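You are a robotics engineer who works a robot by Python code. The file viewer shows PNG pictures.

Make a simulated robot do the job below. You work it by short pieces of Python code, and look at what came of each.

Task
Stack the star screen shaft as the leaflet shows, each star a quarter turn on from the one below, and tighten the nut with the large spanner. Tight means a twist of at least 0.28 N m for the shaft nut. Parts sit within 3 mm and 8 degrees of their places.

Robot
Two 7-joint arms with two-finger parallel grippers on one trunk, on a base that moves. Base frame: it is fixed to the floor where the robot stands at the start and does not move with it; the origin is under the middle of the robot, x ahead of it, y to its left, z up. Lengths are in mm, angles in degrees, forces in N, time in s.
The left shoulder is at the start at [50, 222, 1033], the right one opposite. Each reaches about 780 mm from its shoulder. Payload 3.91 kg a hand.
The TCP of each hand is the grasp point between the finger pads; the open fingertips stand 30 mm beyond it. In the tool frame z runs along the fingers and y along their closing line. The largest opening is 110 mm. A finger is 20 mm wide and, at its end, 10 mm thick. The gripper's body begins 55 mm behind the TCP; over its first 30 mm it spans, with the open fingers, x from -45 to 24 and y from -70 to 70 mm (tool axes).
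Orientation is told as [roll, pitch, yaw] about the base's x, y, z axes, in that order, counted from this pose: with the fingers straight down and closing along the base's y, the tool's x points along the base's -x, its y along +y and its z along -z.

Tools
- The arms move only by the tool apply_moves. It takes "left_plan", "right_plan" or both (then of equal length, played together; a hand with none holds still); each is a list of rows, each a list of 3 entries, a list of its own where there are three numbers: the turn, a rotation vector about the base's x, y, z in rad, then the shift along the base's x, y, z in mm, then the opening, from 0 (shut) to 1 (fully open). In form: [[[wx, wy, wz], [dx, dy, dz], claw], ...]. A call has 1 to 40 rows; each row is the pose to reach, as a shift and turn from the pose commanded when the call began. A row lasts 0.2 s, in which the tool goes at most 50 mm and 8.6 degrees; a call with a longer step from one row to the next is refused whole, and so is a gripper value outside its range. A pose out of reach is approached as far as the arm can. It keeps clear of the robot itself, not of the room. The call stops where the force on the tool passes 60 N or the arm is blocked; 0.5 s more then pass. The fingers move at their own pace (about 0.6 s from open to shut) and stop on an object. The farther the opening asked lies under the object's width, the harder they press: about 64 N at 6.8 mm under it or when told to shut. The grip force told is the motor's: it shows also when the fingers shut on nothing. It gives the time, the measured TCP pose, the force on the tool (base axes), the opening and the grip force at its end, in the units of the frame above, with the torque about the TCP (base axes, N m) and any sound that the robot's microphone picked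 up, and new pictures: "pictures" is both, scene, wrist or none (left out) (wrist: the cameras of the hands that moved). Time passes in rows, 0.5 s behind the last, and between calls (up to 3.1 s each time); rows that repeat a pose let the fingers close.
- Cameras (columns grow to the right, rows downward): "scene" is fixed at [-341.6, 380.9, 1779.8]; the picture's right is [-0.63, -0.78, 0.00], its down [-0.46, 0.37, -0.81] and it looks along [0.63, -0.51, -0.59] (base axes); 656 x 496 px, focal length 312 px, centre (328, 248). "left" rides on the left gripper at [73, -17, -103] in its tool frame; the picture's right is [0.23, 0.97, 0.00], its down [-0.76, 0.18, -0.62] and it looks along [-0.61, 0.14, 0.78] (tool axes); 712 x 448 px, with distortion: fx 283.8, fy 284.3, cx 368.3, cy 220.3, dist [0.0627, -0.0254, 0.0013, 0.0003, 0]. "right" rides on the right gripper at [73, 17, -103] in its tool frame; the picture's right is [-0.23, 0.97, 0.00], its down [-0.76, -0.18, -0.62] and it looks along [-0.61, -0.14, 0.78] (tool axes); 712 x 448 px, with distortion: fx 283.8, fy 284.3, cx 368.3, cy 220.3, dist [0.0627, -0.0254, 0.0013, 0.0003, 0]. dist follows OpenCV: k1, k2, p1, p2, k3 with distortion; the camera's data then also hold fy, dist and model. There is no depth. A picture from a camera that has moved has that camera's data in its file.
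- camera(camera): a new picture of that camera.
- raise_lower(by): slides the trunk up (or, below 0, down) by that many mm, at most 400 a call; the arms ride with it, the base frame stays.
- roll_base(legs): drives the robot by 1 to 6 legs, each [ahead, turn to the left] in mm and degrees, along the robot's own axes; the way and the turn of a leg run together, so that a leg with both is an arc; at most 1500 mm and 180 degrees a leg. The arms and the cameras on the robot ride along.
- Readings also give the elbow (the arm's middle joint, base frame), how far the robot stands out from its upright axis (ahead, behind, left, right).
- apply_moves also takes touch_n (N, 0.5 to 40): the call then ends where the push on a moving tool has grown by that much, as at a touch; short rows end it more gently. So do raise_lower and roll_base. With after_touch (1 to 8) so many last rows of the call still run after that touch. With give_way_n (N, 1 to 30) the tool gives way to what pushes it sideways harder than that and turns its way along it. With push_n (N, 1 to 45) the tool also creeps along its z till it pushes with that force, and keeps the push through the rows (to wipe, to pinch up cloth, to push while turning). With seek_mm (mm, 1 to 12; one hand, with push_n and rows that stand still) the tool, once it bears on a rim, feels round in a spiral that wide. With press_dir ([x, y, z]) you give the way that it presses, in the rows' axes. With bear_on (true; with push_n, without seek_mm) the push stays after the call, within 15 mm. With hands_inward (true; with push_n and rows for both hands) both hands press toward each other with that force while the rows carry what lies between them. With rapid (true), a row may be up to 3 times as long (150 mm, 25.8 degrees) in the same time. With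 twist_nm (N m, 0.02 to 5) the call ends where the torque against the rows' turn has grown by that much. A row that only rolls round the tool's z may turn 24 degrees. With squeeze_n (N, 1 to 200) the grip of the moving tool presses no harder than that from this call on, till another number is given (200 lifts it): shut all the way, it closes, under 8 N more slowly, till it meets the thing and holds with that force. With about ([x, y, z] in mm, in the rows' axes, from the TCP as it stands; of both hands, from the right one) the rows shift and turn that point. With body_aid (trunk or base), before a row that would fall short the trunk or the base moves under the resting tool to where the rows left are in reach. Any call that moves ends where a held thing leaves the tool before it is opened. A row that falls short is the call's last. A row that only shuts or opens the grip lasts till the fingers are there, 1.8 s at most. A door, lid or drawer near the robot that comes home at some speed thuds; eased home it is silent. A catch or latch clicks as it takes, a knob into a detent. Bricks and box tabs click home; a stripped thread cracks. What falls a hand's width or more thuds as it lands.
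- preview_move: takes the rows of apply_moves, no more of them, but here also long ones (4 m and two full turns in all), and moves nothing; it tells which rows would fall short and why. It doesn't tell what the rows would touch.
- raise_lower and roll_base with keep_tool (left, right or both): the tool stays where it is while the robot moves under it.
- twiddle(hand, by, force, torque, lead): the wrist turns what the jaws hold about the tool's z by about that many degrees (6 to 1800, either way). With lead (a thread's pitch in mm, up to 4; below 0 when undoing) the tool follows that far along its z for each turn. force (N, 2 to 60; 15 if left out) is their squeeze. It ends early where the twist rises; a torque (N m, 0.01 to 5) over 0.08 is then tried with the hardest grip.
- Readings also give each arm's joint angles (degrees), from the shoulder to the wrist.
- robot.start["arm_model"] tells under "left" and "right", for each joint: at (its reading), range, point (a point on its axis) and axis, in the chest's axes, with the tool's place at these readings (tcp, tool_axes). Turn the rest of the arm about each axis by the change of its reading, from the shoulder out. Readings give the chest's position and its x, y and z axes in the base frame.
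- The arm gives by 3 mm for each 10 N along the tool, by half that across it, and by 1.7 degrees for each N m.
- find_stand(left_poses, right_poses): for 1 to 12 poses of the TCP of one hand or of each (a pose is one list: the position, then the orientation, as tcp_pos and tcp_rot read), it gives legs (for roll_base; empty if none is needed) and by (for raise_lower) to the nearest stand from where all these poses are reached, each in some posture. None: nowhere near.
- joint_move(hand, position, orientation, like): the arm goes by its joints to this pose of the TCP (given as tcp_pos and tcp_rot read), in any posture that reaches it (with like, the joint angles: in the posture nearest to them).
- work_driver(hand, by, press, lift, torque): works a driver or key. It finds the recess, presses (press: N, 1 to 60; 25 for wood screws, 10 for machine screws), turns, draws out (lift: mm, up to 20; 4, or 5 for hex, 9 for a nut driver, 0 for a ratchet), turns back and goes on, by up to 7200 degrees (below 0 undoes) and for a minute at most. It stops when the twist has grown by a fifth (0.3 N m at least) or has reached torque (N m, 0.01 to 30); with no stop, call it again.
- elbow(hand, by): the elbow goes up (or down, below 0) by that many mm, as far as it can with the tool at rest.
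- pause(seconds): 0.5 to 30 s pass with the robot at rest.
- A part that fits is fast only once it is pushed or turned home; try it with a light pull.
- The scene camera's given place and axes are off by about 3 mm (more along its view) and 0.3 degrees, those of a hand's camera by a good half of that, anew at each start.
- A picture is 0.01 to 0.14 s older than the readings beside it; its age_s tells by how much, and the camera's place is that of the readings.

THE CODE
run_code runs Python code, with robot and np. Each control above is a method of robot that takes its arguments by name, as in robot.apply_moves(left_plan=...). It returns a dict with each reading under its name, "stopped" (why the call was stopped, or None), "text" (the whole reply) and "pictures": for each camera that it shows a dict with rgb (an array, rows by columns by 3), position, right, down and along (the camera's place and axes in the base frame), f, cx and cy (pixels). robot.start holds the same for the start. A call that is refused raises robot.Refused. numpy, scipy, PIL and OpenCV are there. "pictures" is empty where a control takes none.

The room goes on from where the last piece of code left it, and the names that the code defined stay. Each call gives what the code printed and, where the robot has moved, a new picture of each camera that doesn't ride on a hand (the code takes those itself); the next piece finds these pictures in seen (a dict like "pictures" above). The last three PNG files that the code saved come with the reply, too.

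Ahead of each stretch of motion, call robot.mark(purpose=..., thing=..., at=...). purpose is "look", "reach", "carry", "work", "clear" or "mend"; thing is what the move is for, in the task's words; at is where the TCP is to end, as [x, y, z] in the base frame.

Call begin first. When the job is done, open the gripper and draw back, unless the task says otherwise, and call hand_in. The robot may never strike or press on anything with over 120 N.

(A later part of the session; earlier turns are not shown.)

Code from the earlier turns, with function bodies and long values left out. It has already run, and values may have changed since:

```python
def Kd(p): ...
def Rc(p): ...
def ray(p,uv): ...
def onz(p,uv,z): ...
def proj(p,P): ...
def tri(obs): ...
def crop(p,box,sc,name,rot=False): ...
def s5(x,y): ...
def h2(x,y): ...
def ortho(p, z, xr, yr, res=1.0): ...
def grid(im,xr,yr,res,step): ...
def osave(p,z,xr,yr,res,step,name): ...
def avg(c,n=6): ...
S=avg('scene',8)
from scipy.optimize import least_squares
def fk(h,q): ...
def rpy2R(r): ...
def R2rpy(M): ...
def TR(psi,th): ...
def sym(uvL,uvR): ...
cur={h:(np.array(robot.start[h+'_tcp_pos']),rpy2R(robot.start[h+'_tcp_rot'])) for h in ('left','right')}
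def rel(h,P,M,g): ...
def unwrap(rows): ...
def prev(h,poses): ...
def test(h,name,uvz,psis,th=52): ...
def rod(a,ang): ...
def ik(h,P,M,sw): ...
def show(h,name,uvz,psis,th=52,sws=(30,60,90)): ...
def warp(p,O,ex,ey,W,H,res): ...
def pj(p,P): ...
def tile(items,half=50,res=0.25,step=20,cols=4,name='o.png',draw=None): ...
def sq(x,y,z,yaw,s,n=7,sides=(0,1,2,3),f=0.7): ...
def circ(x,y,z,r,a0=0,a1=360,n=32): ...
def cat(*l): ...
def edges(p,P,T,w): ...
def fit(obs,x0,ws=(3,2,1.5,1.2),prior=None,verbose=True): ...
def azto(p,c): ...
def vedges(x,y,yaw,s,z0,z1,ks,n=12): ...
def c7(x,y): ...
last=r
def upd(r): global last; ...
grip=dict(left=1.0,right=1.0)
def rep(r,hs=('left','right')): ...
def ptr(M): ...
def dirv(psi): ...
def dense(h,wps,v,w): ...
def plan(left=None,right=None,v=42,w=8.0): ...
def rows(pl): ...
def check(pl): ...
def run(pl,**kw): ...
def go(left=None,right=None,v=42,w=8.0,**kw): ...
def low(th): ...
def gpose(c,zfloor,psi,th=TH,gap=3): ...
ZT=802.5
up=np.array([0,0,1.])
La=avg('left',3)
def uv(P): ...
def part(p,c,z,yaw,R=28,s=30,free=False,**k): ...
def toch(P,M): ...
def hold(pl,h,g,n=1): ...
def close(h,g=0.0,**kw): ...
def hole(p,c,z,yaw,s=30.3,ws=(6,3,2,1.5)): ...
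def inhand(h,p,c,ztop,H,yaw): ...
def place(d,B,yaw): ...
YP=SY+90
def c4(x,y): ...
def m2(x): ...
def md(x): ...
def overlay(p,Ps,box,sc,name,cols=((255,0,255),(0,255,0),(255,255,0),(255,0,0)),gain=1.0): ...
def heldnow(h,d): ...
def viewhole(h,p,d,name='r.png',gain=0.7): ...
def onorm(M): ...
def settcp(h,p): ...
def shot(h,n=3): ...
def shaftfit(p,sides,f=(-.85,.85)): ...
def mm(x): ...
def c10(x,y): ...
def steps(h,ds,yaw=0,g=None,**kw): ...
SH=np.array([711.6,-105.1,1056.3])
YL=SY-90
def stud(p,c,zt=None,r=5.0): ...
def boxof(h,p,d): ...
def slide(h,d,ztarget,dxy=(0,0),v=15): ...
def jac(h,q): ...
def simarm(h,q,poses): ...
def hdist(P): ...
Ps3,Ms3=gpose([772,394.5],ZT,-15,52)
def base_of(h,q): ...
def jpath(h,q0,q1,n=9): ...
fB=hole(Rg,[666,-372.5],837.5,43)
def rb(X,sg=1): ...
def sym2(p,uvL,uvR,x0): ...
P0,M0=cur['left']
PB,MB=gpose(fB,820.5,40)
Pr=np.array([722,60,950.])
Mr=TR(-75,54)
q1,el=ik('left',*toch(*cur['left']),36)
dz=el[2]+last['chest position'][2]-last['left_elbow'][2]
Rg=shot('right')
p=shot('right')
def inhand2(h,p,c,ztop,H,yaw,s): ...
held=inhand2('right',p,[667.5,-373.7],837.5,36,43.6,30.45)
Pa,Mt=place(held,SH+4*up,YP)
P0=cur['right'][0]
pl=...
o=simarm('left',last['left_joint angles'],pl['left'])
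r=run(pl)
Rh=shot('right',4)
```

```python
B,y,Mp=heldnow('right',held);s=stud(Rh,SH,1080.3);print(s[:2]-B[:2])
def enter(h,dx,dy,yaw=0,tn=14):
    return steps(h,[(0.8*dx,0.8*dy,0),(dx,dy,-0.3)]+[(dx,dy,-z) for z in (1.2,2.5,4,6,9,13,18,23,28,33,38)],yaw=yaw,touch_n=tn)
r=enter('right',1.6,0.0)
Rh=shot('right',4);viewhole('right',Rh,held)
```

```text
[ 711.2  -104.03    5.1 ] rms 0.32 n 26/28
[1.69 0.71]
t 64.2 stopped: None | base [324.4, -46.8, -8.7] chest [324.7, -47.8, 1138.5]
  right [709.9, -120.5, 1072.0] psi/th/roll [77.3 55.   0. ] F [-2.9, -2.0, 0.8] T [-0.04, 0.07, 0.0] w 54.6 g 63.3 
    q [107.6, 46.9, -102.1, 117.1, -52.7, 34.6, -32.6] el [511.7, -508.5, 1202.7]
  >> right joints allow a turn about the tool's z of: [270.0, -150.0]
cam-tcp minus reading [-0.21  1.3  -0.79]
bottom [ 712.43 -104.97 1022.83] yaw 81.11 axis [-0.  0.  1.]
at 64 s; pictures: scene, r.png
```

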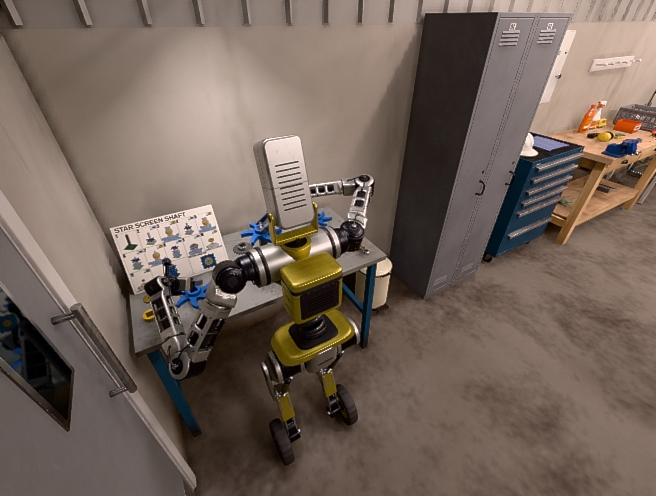

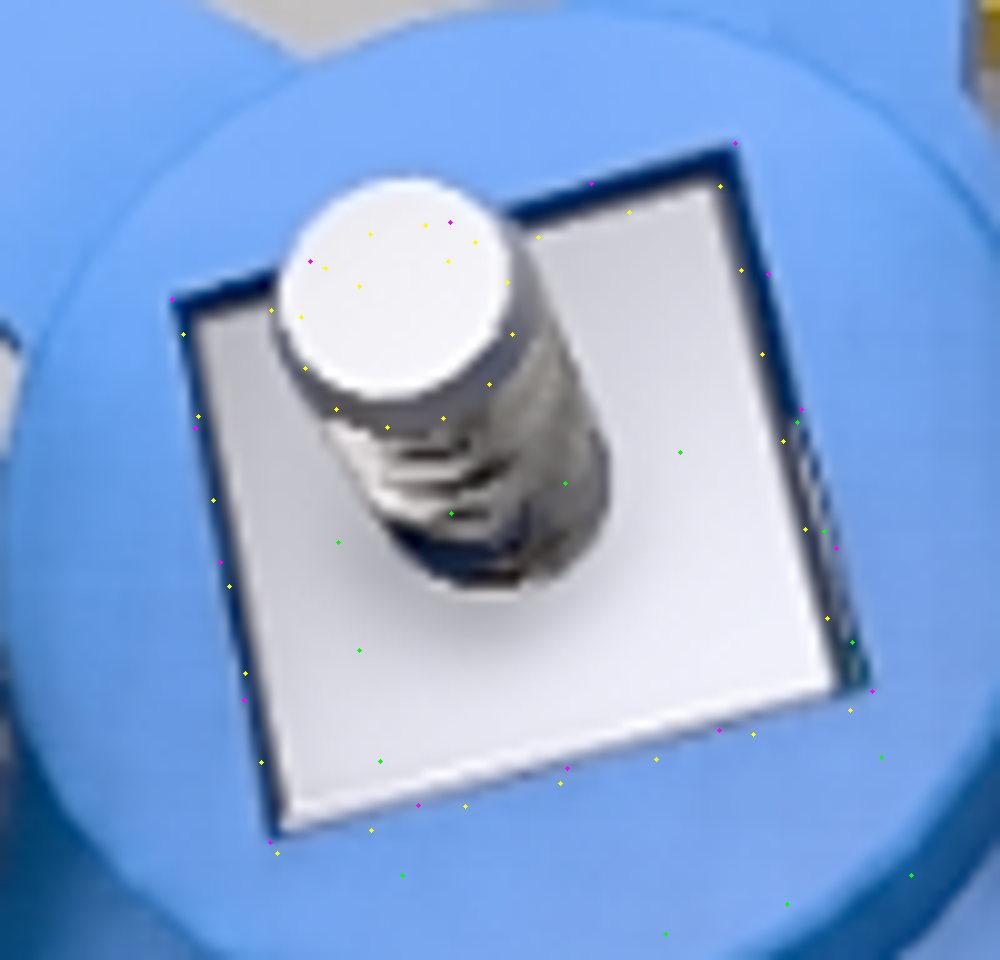

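```python
r=slide('right',held,885.5,(-0.6,-0.4))
P0,M0=cur['right']
PD,MD=gpose([942.5,-580.5],820,0)
Ps3,Ms3=gpose([773,394],ZT-1,-12,52)
def mk():
    return plan(right=[(P0-60*dirv(77)+20*up,M0,None,25),([800,-370,945],TR(45,55),None),(PD+55*up-10*dirv(0),MD,None)],left=[(Ps3+55*up-10*dirv(-12),Ms3,None)],v=40)
g0=grip['right'];grip['right']=0.75;pl=mk();grip['right']=g0
check(pl)
for h in pl:
    for a in simarm(h,last[h+'_joint angles'],pl[h])[::-1][::3][::-1]: print(h,a[0].round(0),uv(a[1]),uv(a[2]))
```

```text
t 66.7 stopped: None | base [324.4, -46.7, -8.7] chest [324.8, -48.5, 1139.5]
  right [708.9, -119.3, 942.3] psi/th/roll [77.4 55.1  0.1] F [-0.6, 0.5, -3.1] T [-0.06, 0.02, 0.01] w 54.6 g 64.5 
    q [91.9, 44.8, -110.3, 115.2, -62.0, 21.9, -42.0] el [529.2, -502.0, 1139.1]
  >> right joints allow a turn about the tool's z of: [310.0, -140.0]
t 68.8 stopped: stopped in row 8 (right hand): the force on the tool changed by as much as was asked; the commanded pose now lies on the row's line, as far along as the tool got | base [324.4, -46.8, -8.7] chest [324.7, -48.4, 1139.4]
  right [708.4, -120.1, 934.5] psi/th/roll [77.2 55.2  0.1] F [-0.7, 0.0, 0.5] T [0.03, -0.01, 0.0] w 54.6 g 64.1 
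    q [90.7, 44.9, -110.2, 114.9, -62.3, 21.5, -42.7] el [530.6, -503.6, 1137.6]
  >> right joints allow a turn about the tool's z of: [310.0, -140.0]
  >> stopped in row 8 (right hand): the force on the tool changed by as much as was asked; the commanded pose now lies on the row's line, as far along as the tool got
bottom (array([ 711.15, -105.71,  886.17]), np.float64(81.03847848362899))
16 rows: every row is in reach
left [ -21.   37.   36.  125. -101.   74.  -35.] [311. 412. 918.] [ 573.  440. 1036.]
left [ -23.   35.   40.  123. -103.   72.  -34.] [300. 405. 916.] [ 560.  457. 1030.]
left [ -24.   33.   43.  121. -105.   71.  -33.] [293. 399. 913.] [ 549.  474. 1022.]
left [ -25.   32.   46.  118. -108.   69.  -32.] [289. 394. 912.] [ 540.  491. 1015.]
left [ -25.   31.   48.  115. -112.   67.  -30.] [288. 391. 910.] [ 533.  507. 1008.]
left [ -24.   31.   49.  113. -114.   66.  -29.] [289. 390. 908.] [ 530.  518. 1003.]
right [  91.   47. -110.  116.  -62.   22.  -43.] [ 594. -425. 1137.] [ 704. -174. 1047.]
right [  91.   61. -107.  119.  -57.   29.  -51.] [ 539. -471. 1135.] [ 699. -242. 1063.]
right [  90.   68. -105.  109.  -53.   29.  -53.] [ 504. -490. 1133.] [ 728. -324. 1058.]
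right [  89.   68. -105.   93.  -51.   26.  -49.] [ 508. -489. 1131.] [ 766. -389. 1050.]
right [  89.   61. -111.   75.  -53.   17.  -37.] [ 537. -472. 1130.] [ 806. -433. 1030.]
right [  86.   52. -113.   55.  -51.   14.  -30.] [ 575. -443. 1118.] [ 843. -456. 1012.]
at 69 s; pictures: scene
```

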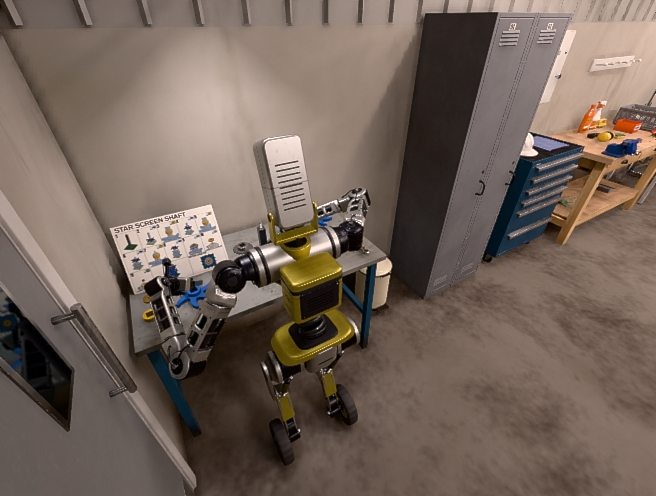

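```python
robot.mark(purpose='clear',thing='second star',at=(P0-60*dirv(77)+20*up).round().tolist())
r=close('right',0.75)
robot.mark(purpose='reach',thing='second spacer',at=Ps3.round().tolist())
pl=mk();r=run(pl)
Lg=shot('left');Rg=shot('right')
f3=part(Lg,[773,394],820.5,-1)
fD=hole(Rg,[942.5,-580.5],836.5,-14.6)
crop(Lg,(0,0,712,330),2,'l.png');crop(Rg,(0,0,712,330),2,'r.png')
```

```text
t 69.4 stopped: None | base [324.4, -46.8, -8.7] chest [324.7, -48.5, 1139.5]
  right [708.5, -120.1, 934.5] psi/th/roll [77.2 55.2  0.1] F [-0.1, 0.1, 0.3] T [0.02, 0.03, 0.0] w 82.7 g 0.2 
    q [90.7, 44.9, -110.2, 114.9, -62.3, 21.5, -42.7] el [528.6, -504.7, 1135.4]
  >> left_mean force: [0.21, 0.1, -0.2]
  >> right_mean force: [0.01, -0.23, 0.26]
  >> right joints allow a turn about the tool's z of: [310.0, -140.0]
t 73.1 stopped: None | base [324.4, -46.8, -8.7] chest [324.6, -48.5, 1139.5]
  left [749.8, 397.3, 886.0] psi/th/roll [-12.2  51.9   0.1] F [-1.0, 0.1, -0.3] T [-0.03, 0.01, 0.02] w 82.7 g 0.1 
    q [-25.0, 31.3, 48.7, 113.2, -113.5, 65.3, -28.3] el [342.9, 342.4, 908.4]
  right [919.0, -579.3, 904.5] psi/th/roll [ 0.4 54.8 -0.3] F [0.2, -0.3, 0.2] T [0.02, -0.01, -0.02] w 82.7 g 0.0 
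    q [85.1, 51.6, -110.7, 54.4, -50.1, 15.7, -31.4] el [499.4, -526.3, 1115.4]
  >> left joints allow a turn about the tool's z of: [160.0, -250.0]
  >> right joints allow a turn about the tool's z of: [260.0, -150.0]
cam-tcp minus reading [-2.12  2.25  0.57]
cam-tcp minus reading [ 1.04  0.32 -0.54]
[775.6  399.37  27.75  -0.52  30.42] rms 0.18 n 84/84
[ 946.27 -581.72  -15.19   30.5 ] rms 0.10 n 52/52
at 73 s; pictures: scene, l.png, r.png
```

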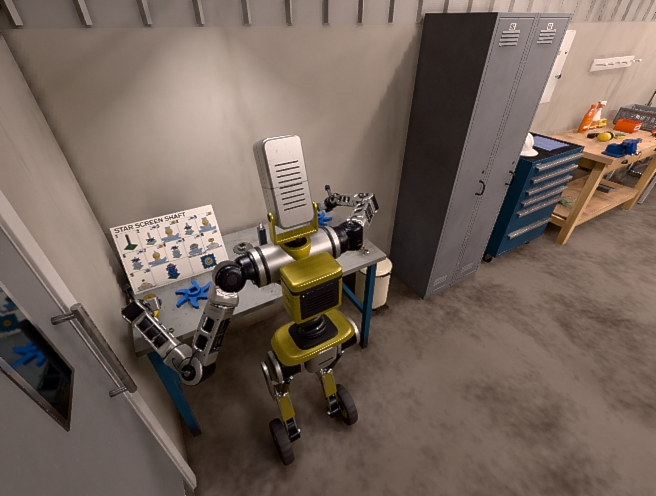

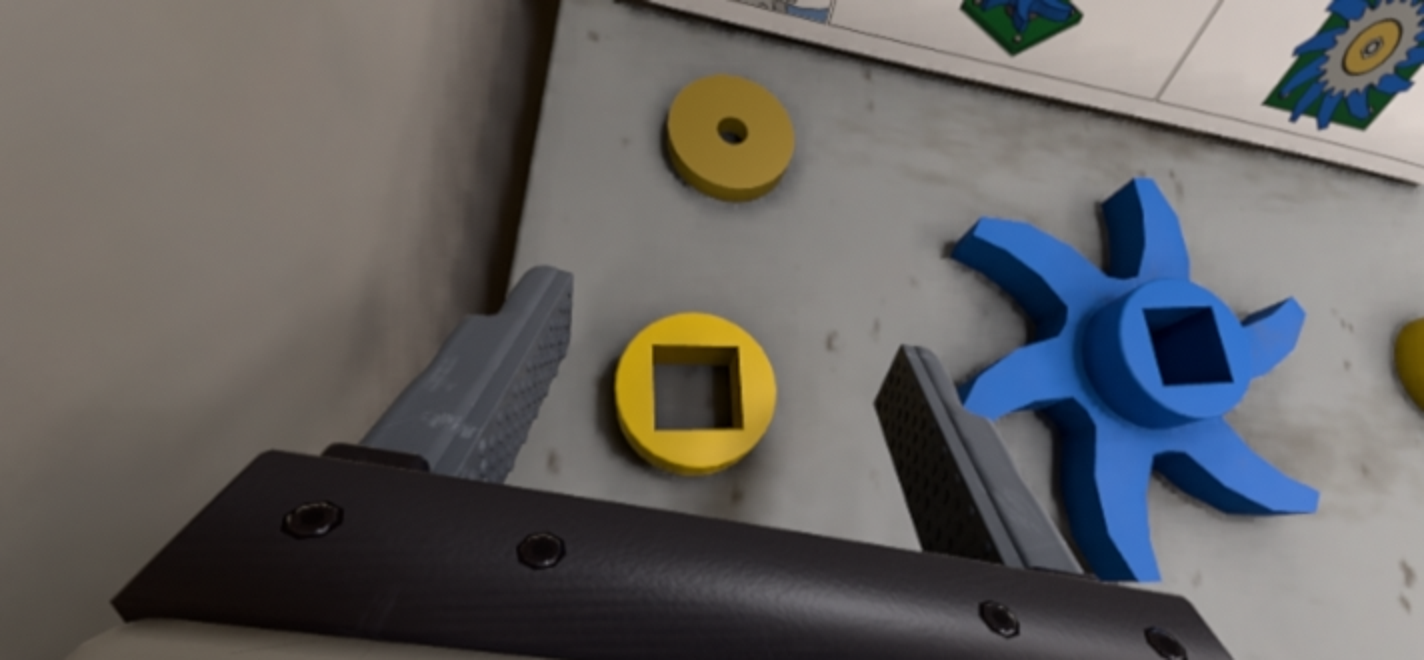

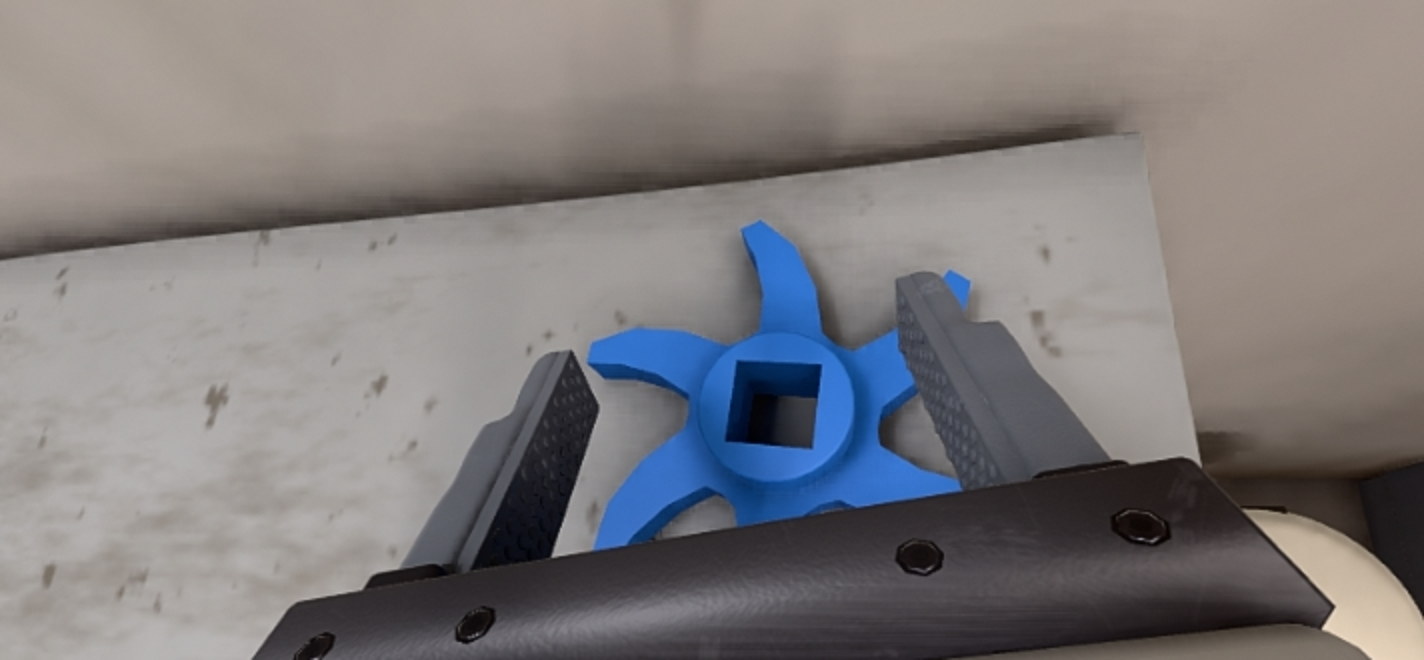

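```python
Lw=Lg
Ps3,Ms3=gpose(f3,ZT-1,-12,52);Ps3[2]=cur['left'][0][2]-54.5
PD,MD=gpose(fD,820,0.3);PD[2]=cur['right'][0][2]-56
r=go(left=[(Ps3+20*up,Ms3,None),(Ps3,Ms3,None)],right=[(PD+20*up,MD,None),(PD,MD,None)],v=16)
p=shot('left');f=part(p,f3,820.5,-0.5);d=(np.r_[f[:2],820.5]-cur['left'][0])@cur['left'][1];print(d)
assert abs(d[1])<3
r=close('left')
p=shot('left');hl=inhand2('left',p,f,820.5,20,-0.5,30.66)
SHL=np.array([712.4,-107.7,1055.8])
Pa,Mt=place(hl,SHL+4*up,YL);psi=ptr(Mt)[0];print(psi)
P0=cur['left'][0]
pl=plan(left=[(P0+45*up,None,None,25),([760,200,1020],TR(-60,52),None),(Pa+42*up-50*dirv(-100),TR(psi+4,52),None),(Pa+30*up,Mt,None,20),(Pa,Mt,None,14)],v=40)
check(pl)
for a in simarm('left',last['left_joint angles'],pl['left']+[(Pa-z*up,Mt) for z in (20,40,60,80,100,120,140)])[::-1][::3][::-1]: print(a[0].round(0),uv(a[1]),uv(a[2]))
```

```text
6 rows: every row is in reach
t 74.8 stopped: None | base [324.4, -46.8, -8.7] chest [324.7, -48.5, 1139.8]
  left [764.5, 400.6, 833.1] psi/th/roll [-12.2  51.9   0. ] F [0.0, -0.2, -0.2] T [-0.02, 0.01, 0.0] w 82.7 g 0.1 
    q [-21.9, 28.6, 42.7, 104.8, -115.2, 59.2, -35.6] el [353.1, 328.7, 899.2]
  right [931.4, -582.0, 848.4] psi/th/roll [ 0.2 55.   0.2] F [0.2, 0.3, 0.2] T [0.01, -0.01, 0.02] w 82.7 g 0.1 
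    q [71.0, 44.4, -95.3, 40.2, -44.0, 17.4, -47.3] el [521.1, -500.6, 1065.6]
  >> left joints allow a turn about the tool's z of: [160.0, -250.0]
  >> right joints allow a turn about the tool's z of: [270.0, -130.0]
cam-tcp minus reading [-1.07 -0.66  0.02]
[776.98 398.    27.93  -0.8   30.81] rms 0.20 n 84/84
[-1.55 -1.   18.53]
t 75.7 stopped: None | base [324.4, -46.8, -8.7] chest [324.7, -48.5, 1139.8]
  left [764.4, 400.8, 833.0] psi/th/roll [-12.2  51.9   0.1] F [0.1, -0.1, 1.5] T [0.02, 0.0, -0.01] w 53.6 g 63.4 
    q [-21.9, 28.6, 42.7, 104.8, -115.2, 59.2, -35.6] el [353.1, 328.7, 899.2]
  >> left_mean force: [0.17, -0.1, 0.09]
  >> right_mean force: [0.04, -0.03, -0.06]
  >> left joints allow a turn about the tool's z of: [160.0, -250.0]
cam-tcp minus reading [-1.07 -0.66  0.13]
[777.2  397.91  -0.86  30.84] rms 0.12 n 52/52
ztop 821.2809587436979
[776.93 398.07  -0.85  30.66] rms 0.12 n 52/52
bottom in tool [-16.67  -0.92  30.41] dyaw 11.380664020600053
-110.23066402060005
22 rows: every row is in reach
[ -22.   31.   45.  108. -115.   63.  -32.] [298. 389. 904.] [543. 522. 979.]
[ -21.   40.   47.  112. -100.   74.  -36.] [314. 428. 932.] [ 559.  523. 1050.]
[-12.  51.  36. 120. -89.  80. -31.] [360. 464. 963.] [ 605.  457. 1115.]
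[ 19.  63.   4. 121. -76.  78. -27.] [ 443.  489. 1019.] [ 659.  380. 1177.]
[ 55.  44. -22. 116. -75.  89. -21.] [ 568.  427. 1029.] [ 707.  280. 1234.]
[ 65.  28. -32. 106. -75.  92. -25.] [ 628.  355. 1041.] [ 746.  193. 1249.]
[ 63.  25. -36. 105. -78.  90. -28.] [ 631.  338. 1029.] [ 752.  164. 1225.]
[ 58.  26. -37. 107. -81.  88. -31.] [ 618.  344. 1008.] [ 752.  164. 1189.]
[ 50.  28. -39. 108. -85.  84. -38.] [594. 353. 978.] [ 752.  164. 1129.]
[ 43.  29. -41. 106. -89.  80. -45.] [571. 357. 954.] [ 752.  164. 1069.]
at 76 s; pictures: scene
```

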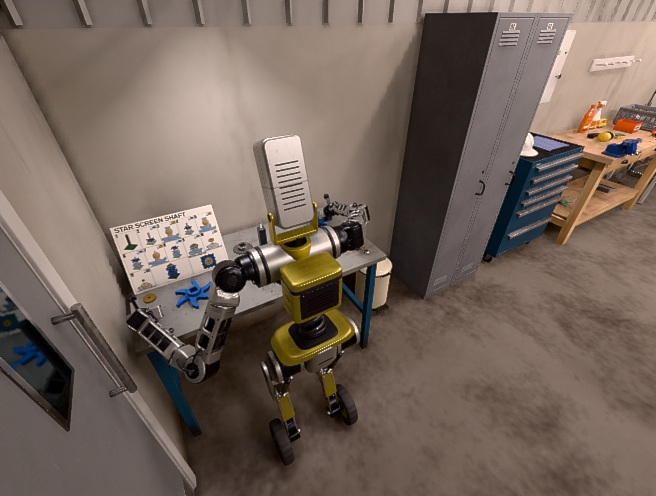

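```python
robot.mark(purpose='carry',thing='second spacer',at=place(hl,[SHL[0],SHL[1],922],YL)[0].round().tolist())
pl=plan(left=[(P0+45*up,None,None,25),([775,190,975],TR(-62,52),None),(Pa+20*up-110*dirv(-100),TR(psi+12,52),None),(Pa+42*up-40*dirv(-100),Mt,None),(Pa+30*up,Mt,None,20),(Pa,Mt,None,14)],v=42)
o=simarm('left',last['left_joint angles'],pl['left']);print(min(hdist(a[1]) for a in o),max(uv(a[1])[1] for a in o),o[-1][0])
assert check(pl);r=run(pl)
Lh=shot('left',4);viewhole('left',Lh,hl,'l.png')
B,y,Mp=heldnow('left',hl);T=hole(Lh,B,B[2]+20,y);s=stud(Lh,SHL,1079.8,5.25);print(s[:2]-T[:2])
```

```text
137.99275343292487 464.0 [ 58.44  22.75 -32.83 106.05 -81.85  92.56 -28.89]
22 rows: every row is in reach
t 80.4 stopped: None | base [324.4, -46.8, -8.7] chest [324.7, -48.4, 1139.2]
  left [716.9, -94.7, 1092.0] psi/th/roll [-109.8   51.8   -0.1] F [-0.2, 1.0, -0.6] T [-0.02, 0.0, -0.04] w 53.6 g 63.9 
    q [58.7, 23.0, -33.3, 106.1, -82.0, 92.0, -28.8] el [668.0, 230.5, 1007.4]
  >> left joints allow a turn about the tool's z of: [140.0, -200.0]
cam-tcp minus reading [-0.23 -0.01 -1.53]
bottom [ 712.88 -107.92 1058.62] yaw -98.48 axis [-0.  0.  1.]
[ 712.71 -107.87  -97.95   30.56] rms 0.41 n 52/52
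[ 711.57 -108.07    5.21] rms 0.13 n 28/28
[-1.14 -0.2 ]
at 80 s; pictures: scene, l.png
```

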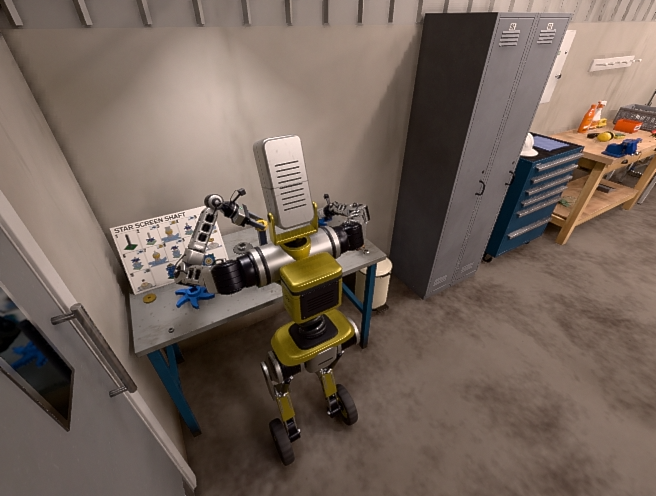

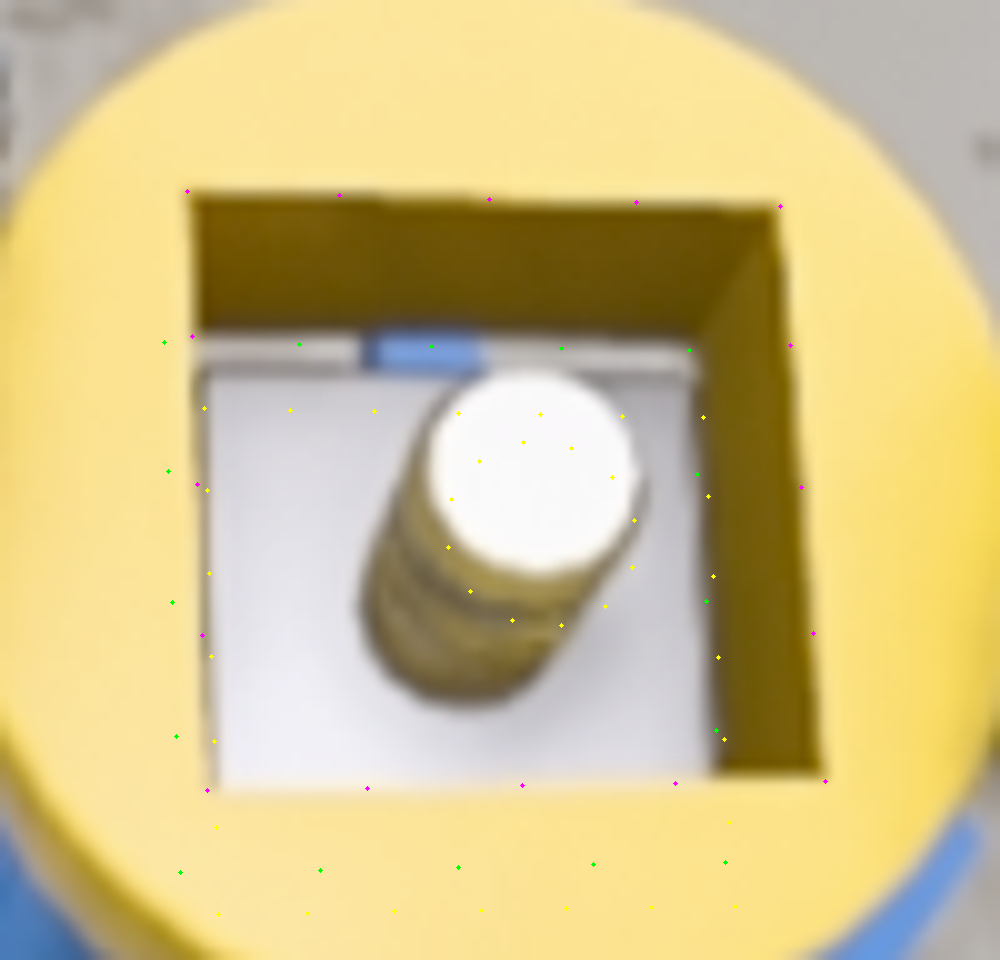

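```python
r=enter('left',-1.15,0.15,-0.3)
if not r['stopped']:
    Fx=np.array(r['left_force'][:2]);r=slide('left',hl,921,np.clip(0.2*Fx,-.8,.8))
Lh=shot('left',4);crop(Lh,(0,0,712,330),2,'l.png')
```

```text
t 83.4 stopped: None | base [324.4, -46.8, -8.7] chest [324.7, -48.4, 1139.2]
  left [716.7, -93.8, 1052.3] psi/th/roll [-110.4   52.    -0.1] F [0.2, 0.7, -1.5] T [0.03, 0.03, 0.0] w 53.6 g 64.2 
    q [53.4, 24.5, -34.7, 107.3, -84.2, 89.7, -33.1] el [656.3, 239.0, 989.7]
  >> left joints allow a turn about the tool's z of: [140.0, -210.0]
t 85.3 stopped: None | base [324.4, -46.8, -8.7] chest [324.7, -47.4, 1140.5]
  left [715.8, -93.5, 962.1] psi/th/roll [-110.4   52.    -0.1] F [0.2, 0.4, -0.3] T [-0.01, -0.04, 0.01] w 53.6 g 64.2 
    q [41.3, 26.4, -37.5, 106.4, -90.7, 84.0, -44.2] el [618.5, 255.6, 948.0]
  >> left joints allow a turn about the tool's z of: [120.0, -210.0]
t 87.4 stopped: stopped in row 8 (left hand): the force on the tool changed by as much as was asked; the commanded pose now lies on the row's line, as far along as the tool got | base [324.4, -46.8, -8.7] chest [324.7, -47.5, 1140.4]
  left [716.6, -93.8, 954.6] psi/th/roll [-110.4   52.    -0.1] F [-0.3, -0.3, 0.7] T [-0.01, 0.01, 0.05] w 53.6 g 64.0 
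    q [40.6, 26.5, -37.8, 106.1, -90.9, 83.5, -45.1] el [612.8, 254.2, 945.5]
  >> left joints allow a turn about the tool's z of: [120.0, -220.0]
  >> stopped in row 8 (left hand): the force on the tool changed by as much as was asked; the commanded pose now lies on the row's line, as far along as the tool got
bottom (array([ 712.72, -106.97,  922.75]), np.float64(-99.04054602483679))
cam-tcp minus reading [-0.92  0.95 -1.3 ]
at 87 s; pictures: scene, l.png
```

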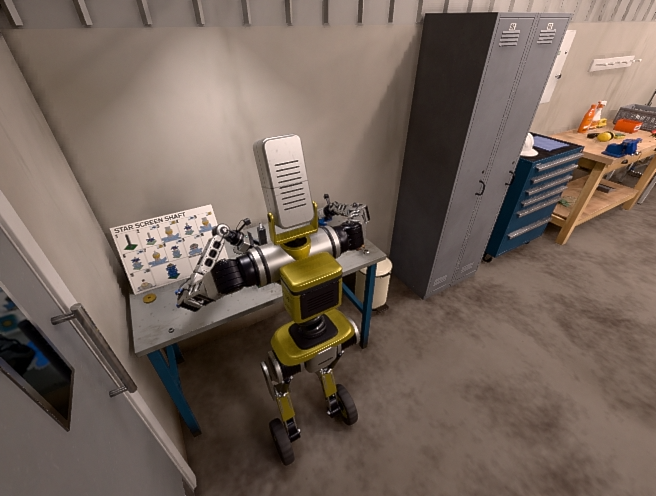

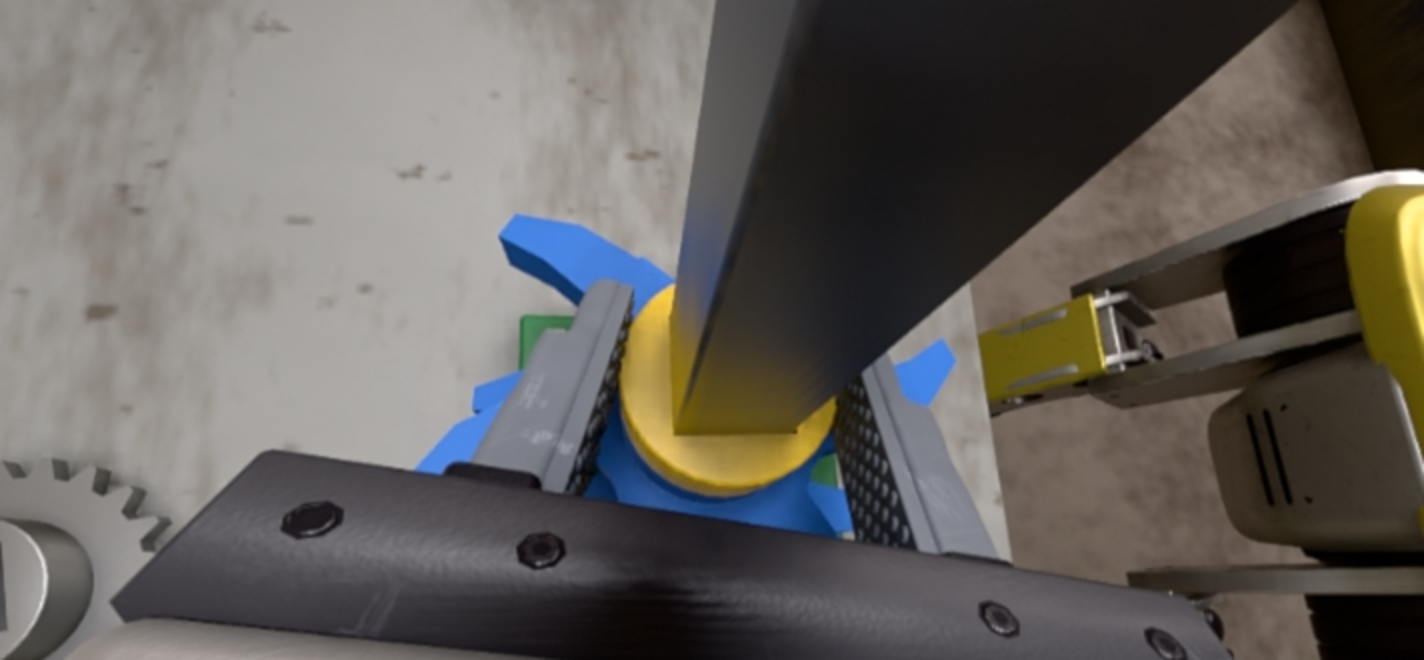

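```python
P0,M0=cur['left']
robot.mark(purpose='clear',thing='second spacer',at=(P0-60*dirv(-110)+20*up).round().tolist())
r=close('left',0.75)
p=shot('right');f=hole(p,fD,836.5,-15.2);d=(np.r_[f[:2],836.5]-cur['right'][0])@cur['right'][1];print(d)
assert abs(d[1])<3
robot.mark(purpose='reach',thing='third star',at=PD.round().tolist())
r=close('right')
p=shot('right');held=inhand2('right',p,f,836.5,36,-15.2,30.45);pD=p
crop(p,(0,0,712,330),2,'r0.png')
Pa,Mt=place(held,SH+4*up,YP);psi=ptr(Mt)[0];print(psi)
P1=cur['right'][0];P0,M0=cur['left']
FO=10;Ps2,Ms2=gpose([783.5,31],ZT-1,-100,45);FO=14
Pw=Ps2+60*up-10*dirv(-100)
pl=plan(right=[(P1+45*up,None,None,25),([850,-420,1010],TR(45,55),None),(Pa+25*up-150*dirv(105),TR(psi-12,55),None),(Pa+42*up-50*dirv(100),Mt,None),(Pa+30*up,Mt,None,20),(Pa,Mt,None,14)],v=42)
pl2=plan(left=[(P0-60*dirv(-110)+12*up,M0,None,25),(Pw+35*up+10*dirv(-100),Ms2,None),(Pw,Ms2,None)],v=26)
def merge(a,b):
    pl={**a,**b};n=max(len(v) for v in pl.values())
    return {h:v+[v[-1]]*(n-len(v)) for h,v in pl.items()}
pl=merge(pl,pl2)
o=simarm('left',last['left_joint angles'],pl['left']+[(Ps2,Ms2)]);print(min(hdist(a[1]) for a in o),uv(o[-1][1]),o[-1][0])
for P,M,g in pl2['left']: t=P+30*M[:,2];print(t.round(0),np.hypot(*(t-SH)[:2]).round(0),end=';')
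check(pl)
```

```text
t 87.9 stopped: None | base [324.4, -46.8, -8.7] chest [324.7, -47.5, 1140.5]
  left [716.5, -93.8, 954.5] psi/th/roll [-110.4   52.    -0.1] F [0.1, 0.2, 0.3] T [0.02, 0.02, 0.01] w 82.3 g 0.1 
    q [40.6, 26.5, -37.8, 106.1, -90.9, 83.5, -45.1] el [612.8, 254.2, 945.5]
  >> left_mean force: [0.11, -0.34, -0.22]
  >> right_mean force: [0.18, -0.13, 0.14]
  >> left joints allow a turn about the tool's z of: [120.0, -220.0]
cam-tcp minus reading [-1.16 -0.95 -1.16]
[ 944.9  -583.5   -15.12   30.29] rms 0.14 n 52/52
[-0.2   0.46 18.13]
t 88.9 stopped: None | base [324.4, -46.8, -8.7] chest [324.7, -47.5, 1140.5]
  right [931.2, -582.4, 848.3] psi/th/roll [ 0.2 55.   0.1] F [-1.0, 0.5, 0.8] T [-0.14, -0.13, 0.04] w 54.6 g 64.0 
    q [70.8, 44.4, -94.9, 40.0, -43.8, 17.6, -47.8] el [517.6, -501.5, 1065.8]
  >> left_mean force: [0.15, -0.18, -0.11]
  >> right_mean force: [0.01, -0.42, 0.39]
  >> right joints allow a turn about the tool's z of: [270.0, -130.0]
cam-tcp minus reading [-0.35  1.02  0.16]
[ 946.24 -580.86  -14.9    30.63] rms 0.14 n 52/52
ztop 837.2501191900312
[ 945.9  -580.96  -14.9    30.45] rms 0.14 n 52/52
bottom in tool [-30.2   -0.5   39.28] dyaw -15.115272035884358
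96.26527203588437
269.58486604407153 [507. 406. 941.] [ 28.39  39.41 -31.3   91.97 -91.97  79.08 -66.8 ]
[ 711. -107.  940.] 2.0;[717. -89. 945.] 17.0;[725. -68. 948.] 39.0;[736. -47. 947.] 63.0;[752. -24. 939.] 90.0;[767.  -3. 928.] 116.0;[779.  14. 914.] 137.0;[782.  24. 897.] 147.0;[783.  28. 881.] 152.0;[783.  30. 872.] 153.0;22 rows: every row is in reach
at 89 s; pictures: scene, r0.png
```

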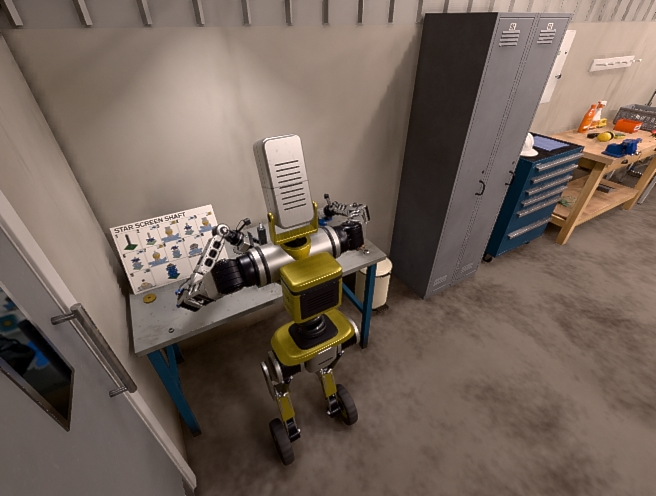

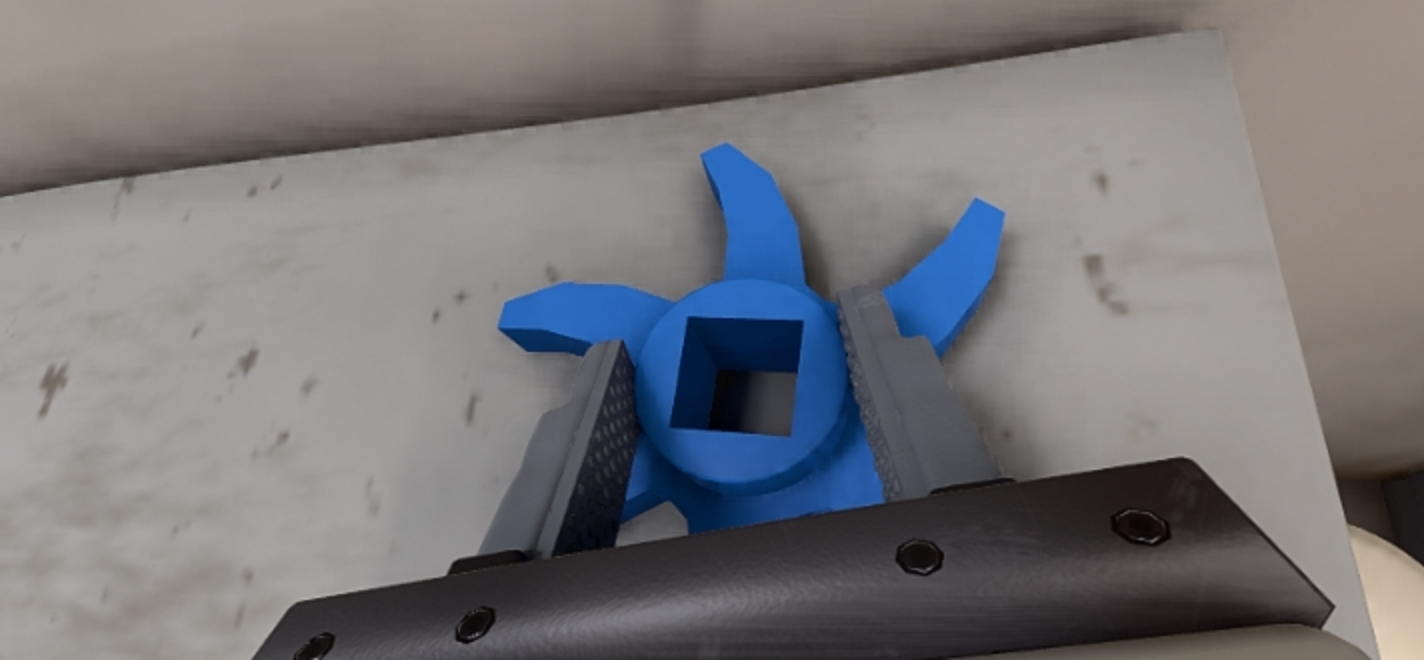

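```python
robot.mark(purpose='carry',thing='third star',at=place(held,[SH[0],SH[1],942],YP)[0].round().tolist())
r=run(pl)
Rh=shot('right',4);viewhole('right',Rh,held)
B,y,Mp=heldnow('right',held);T=hole(Rh,B,B[2]+36,y);s=stud(Rh,SH,1080.8);print(s[:2]-T[:2])
crop(Rh,(0,0,712,330),2,'r0.png')
```

```text
t 93.6 stopped: None | base [324.4, -46.8, -8.7] chest [324.8, -47.5, 1140.3]
  right [714.2, -121.1, 1107.5] psi/th/roll [96.1 54.8  0.2] F [0.5, -0.3, -1.9] T [-0.02, -0.05, 0.0] w 54.6 g 63.9 
    q [99.4, 41.4, -87.8, 102.4, -40.1, 58.4, -53.4] el [540.2, -492.1, 1178.8]
  left [784.5, 50.3, 891.7] psi/th/roll [-99.9  44.7  -0.2] F [-0.2, 0.7, 1.8] T [-0.02, -0.03, 0.0] w 82.3 g 0.1 
    q [32.1, 43.0, -28.5, 97.9, -88.3, 83.8, -60.1] el [570.6, 335.9, 961.8]
  >> left joints allow a turn about the tool's z of: [110.0, -230.0]
  >> right joints allow a turn about the tool's z of: [270.0, -130.0]
cam-tcp minus reading [ 0.56 -1.61 -0.48]
bottom [ 712.8  -108.06 1059.72] yaw 81.03 axis [-0.    0.01  1.  ]
[ 712.8  -107.93   81.02   30.42] rms 0.13 n 51/52
[ 711.94 -105.47    5.14] rms 0.16 n 28/28
[-0.86  2.46]
at 94 s; pictures: scene, r.png, r0.png
```

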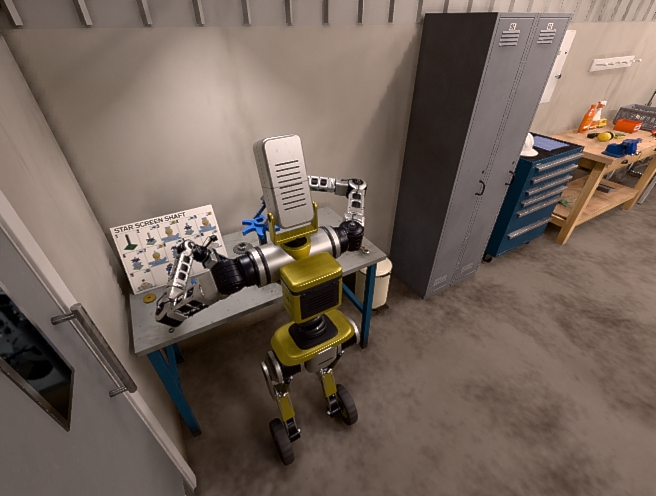

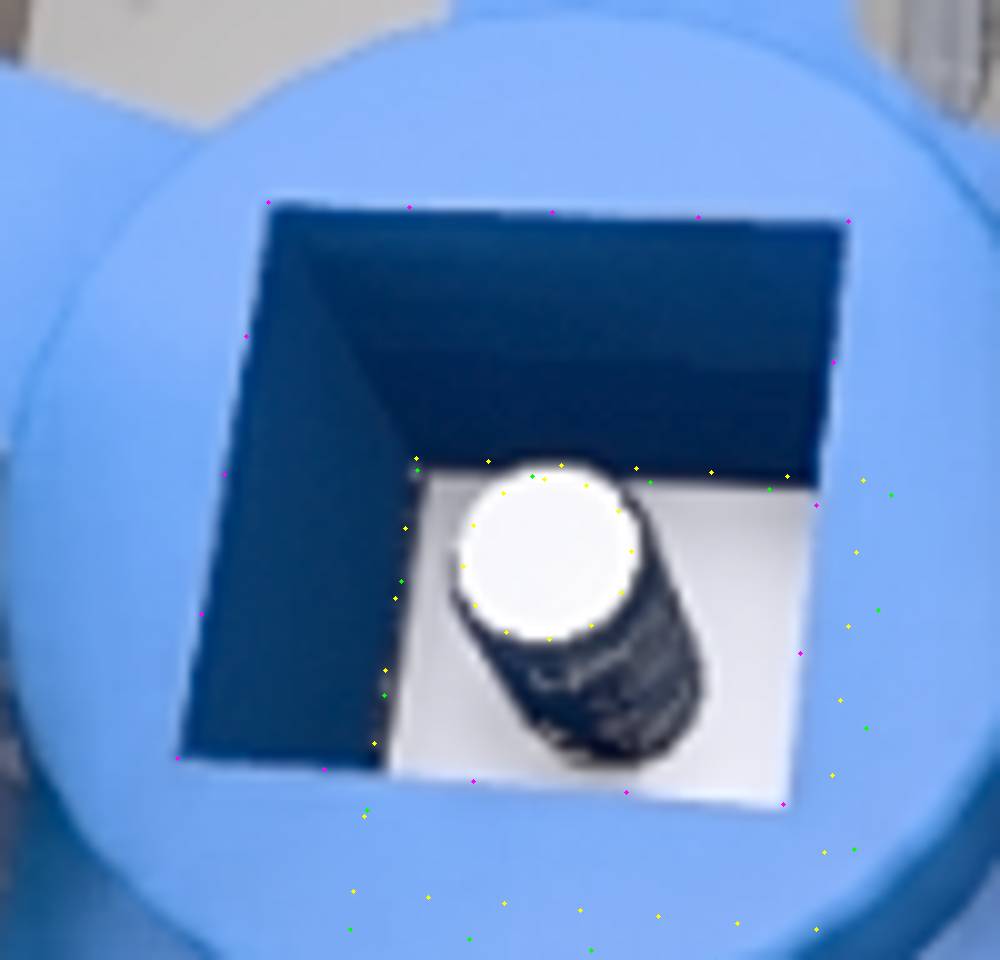

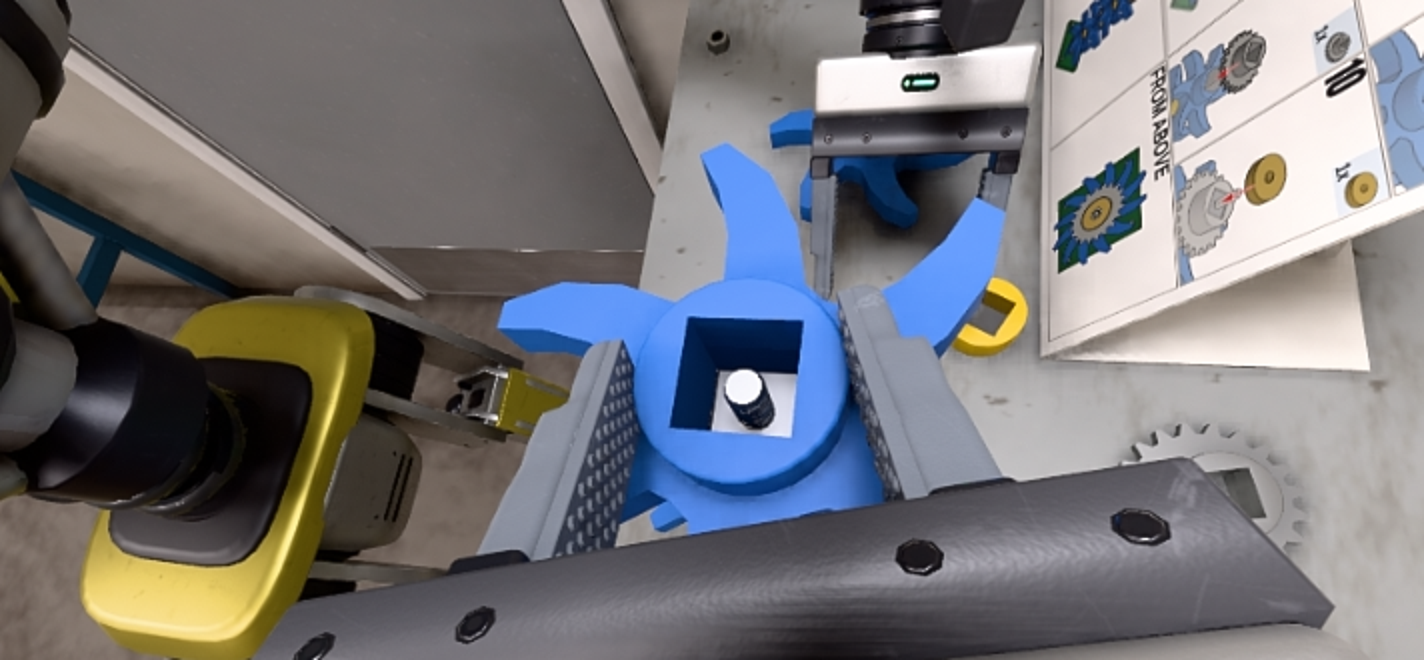

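```python
r=enter('right',-1.0,2.1,0.1)
if not r['stopped']:
    Fx=np.array(r['right_force'][:2]);r=slide('right',held,940.5,np.clip(0.2*Fx,-.8,.8))
    Rh=shot('right',4);crop(Rh,(0,0,712,330),2,'r.png')
else:
    Rh=shot('right',4);viewhole('right',Rh,held)
Lg=shot('left');crop(Lg,(0,0,712,330),2,'l.png')
```

```text
t 95.9 stopped: stopped in row 9 (right hand): the force on the tool changed by as much as was asked; the commanded pose now lies on the row's line, as far along as the tool got | base [324.4, -46.8, -8.7] chest [324.9, -47.6, 1140.2]
  right [712.5, -119.1, 1103.7] psi/th/roll [96.1 54.9  0.5] F [1.2, -1.6, -2.2] T [-0.03, -0.02, 0.0] w 54.6 g 63.7 
    q [98.8, 41.5, -87.7, 103.0, -40.8, 57.7, -53.3] el [540.7, -489.4, 1178.6]
  >> right joints allow a turn about the tool's z of: [270.0, -130.0]
  >> stopped in row 9 (right hand): the force on the tool changed by as much as was asked; the commanded pose now lies on the row's line, as far along as the tool got
cam-tcp minus reading [ 1.27 -0.9  -0.83]
bottom [ 712.08 -105.28 1055.58] yaw 80.92 axis [-0.01  0.    1.  ]
cam-tcp minus reading [0.85 0.46 0.29]
at 96 s; pictures: scene, r.png, l.png
```

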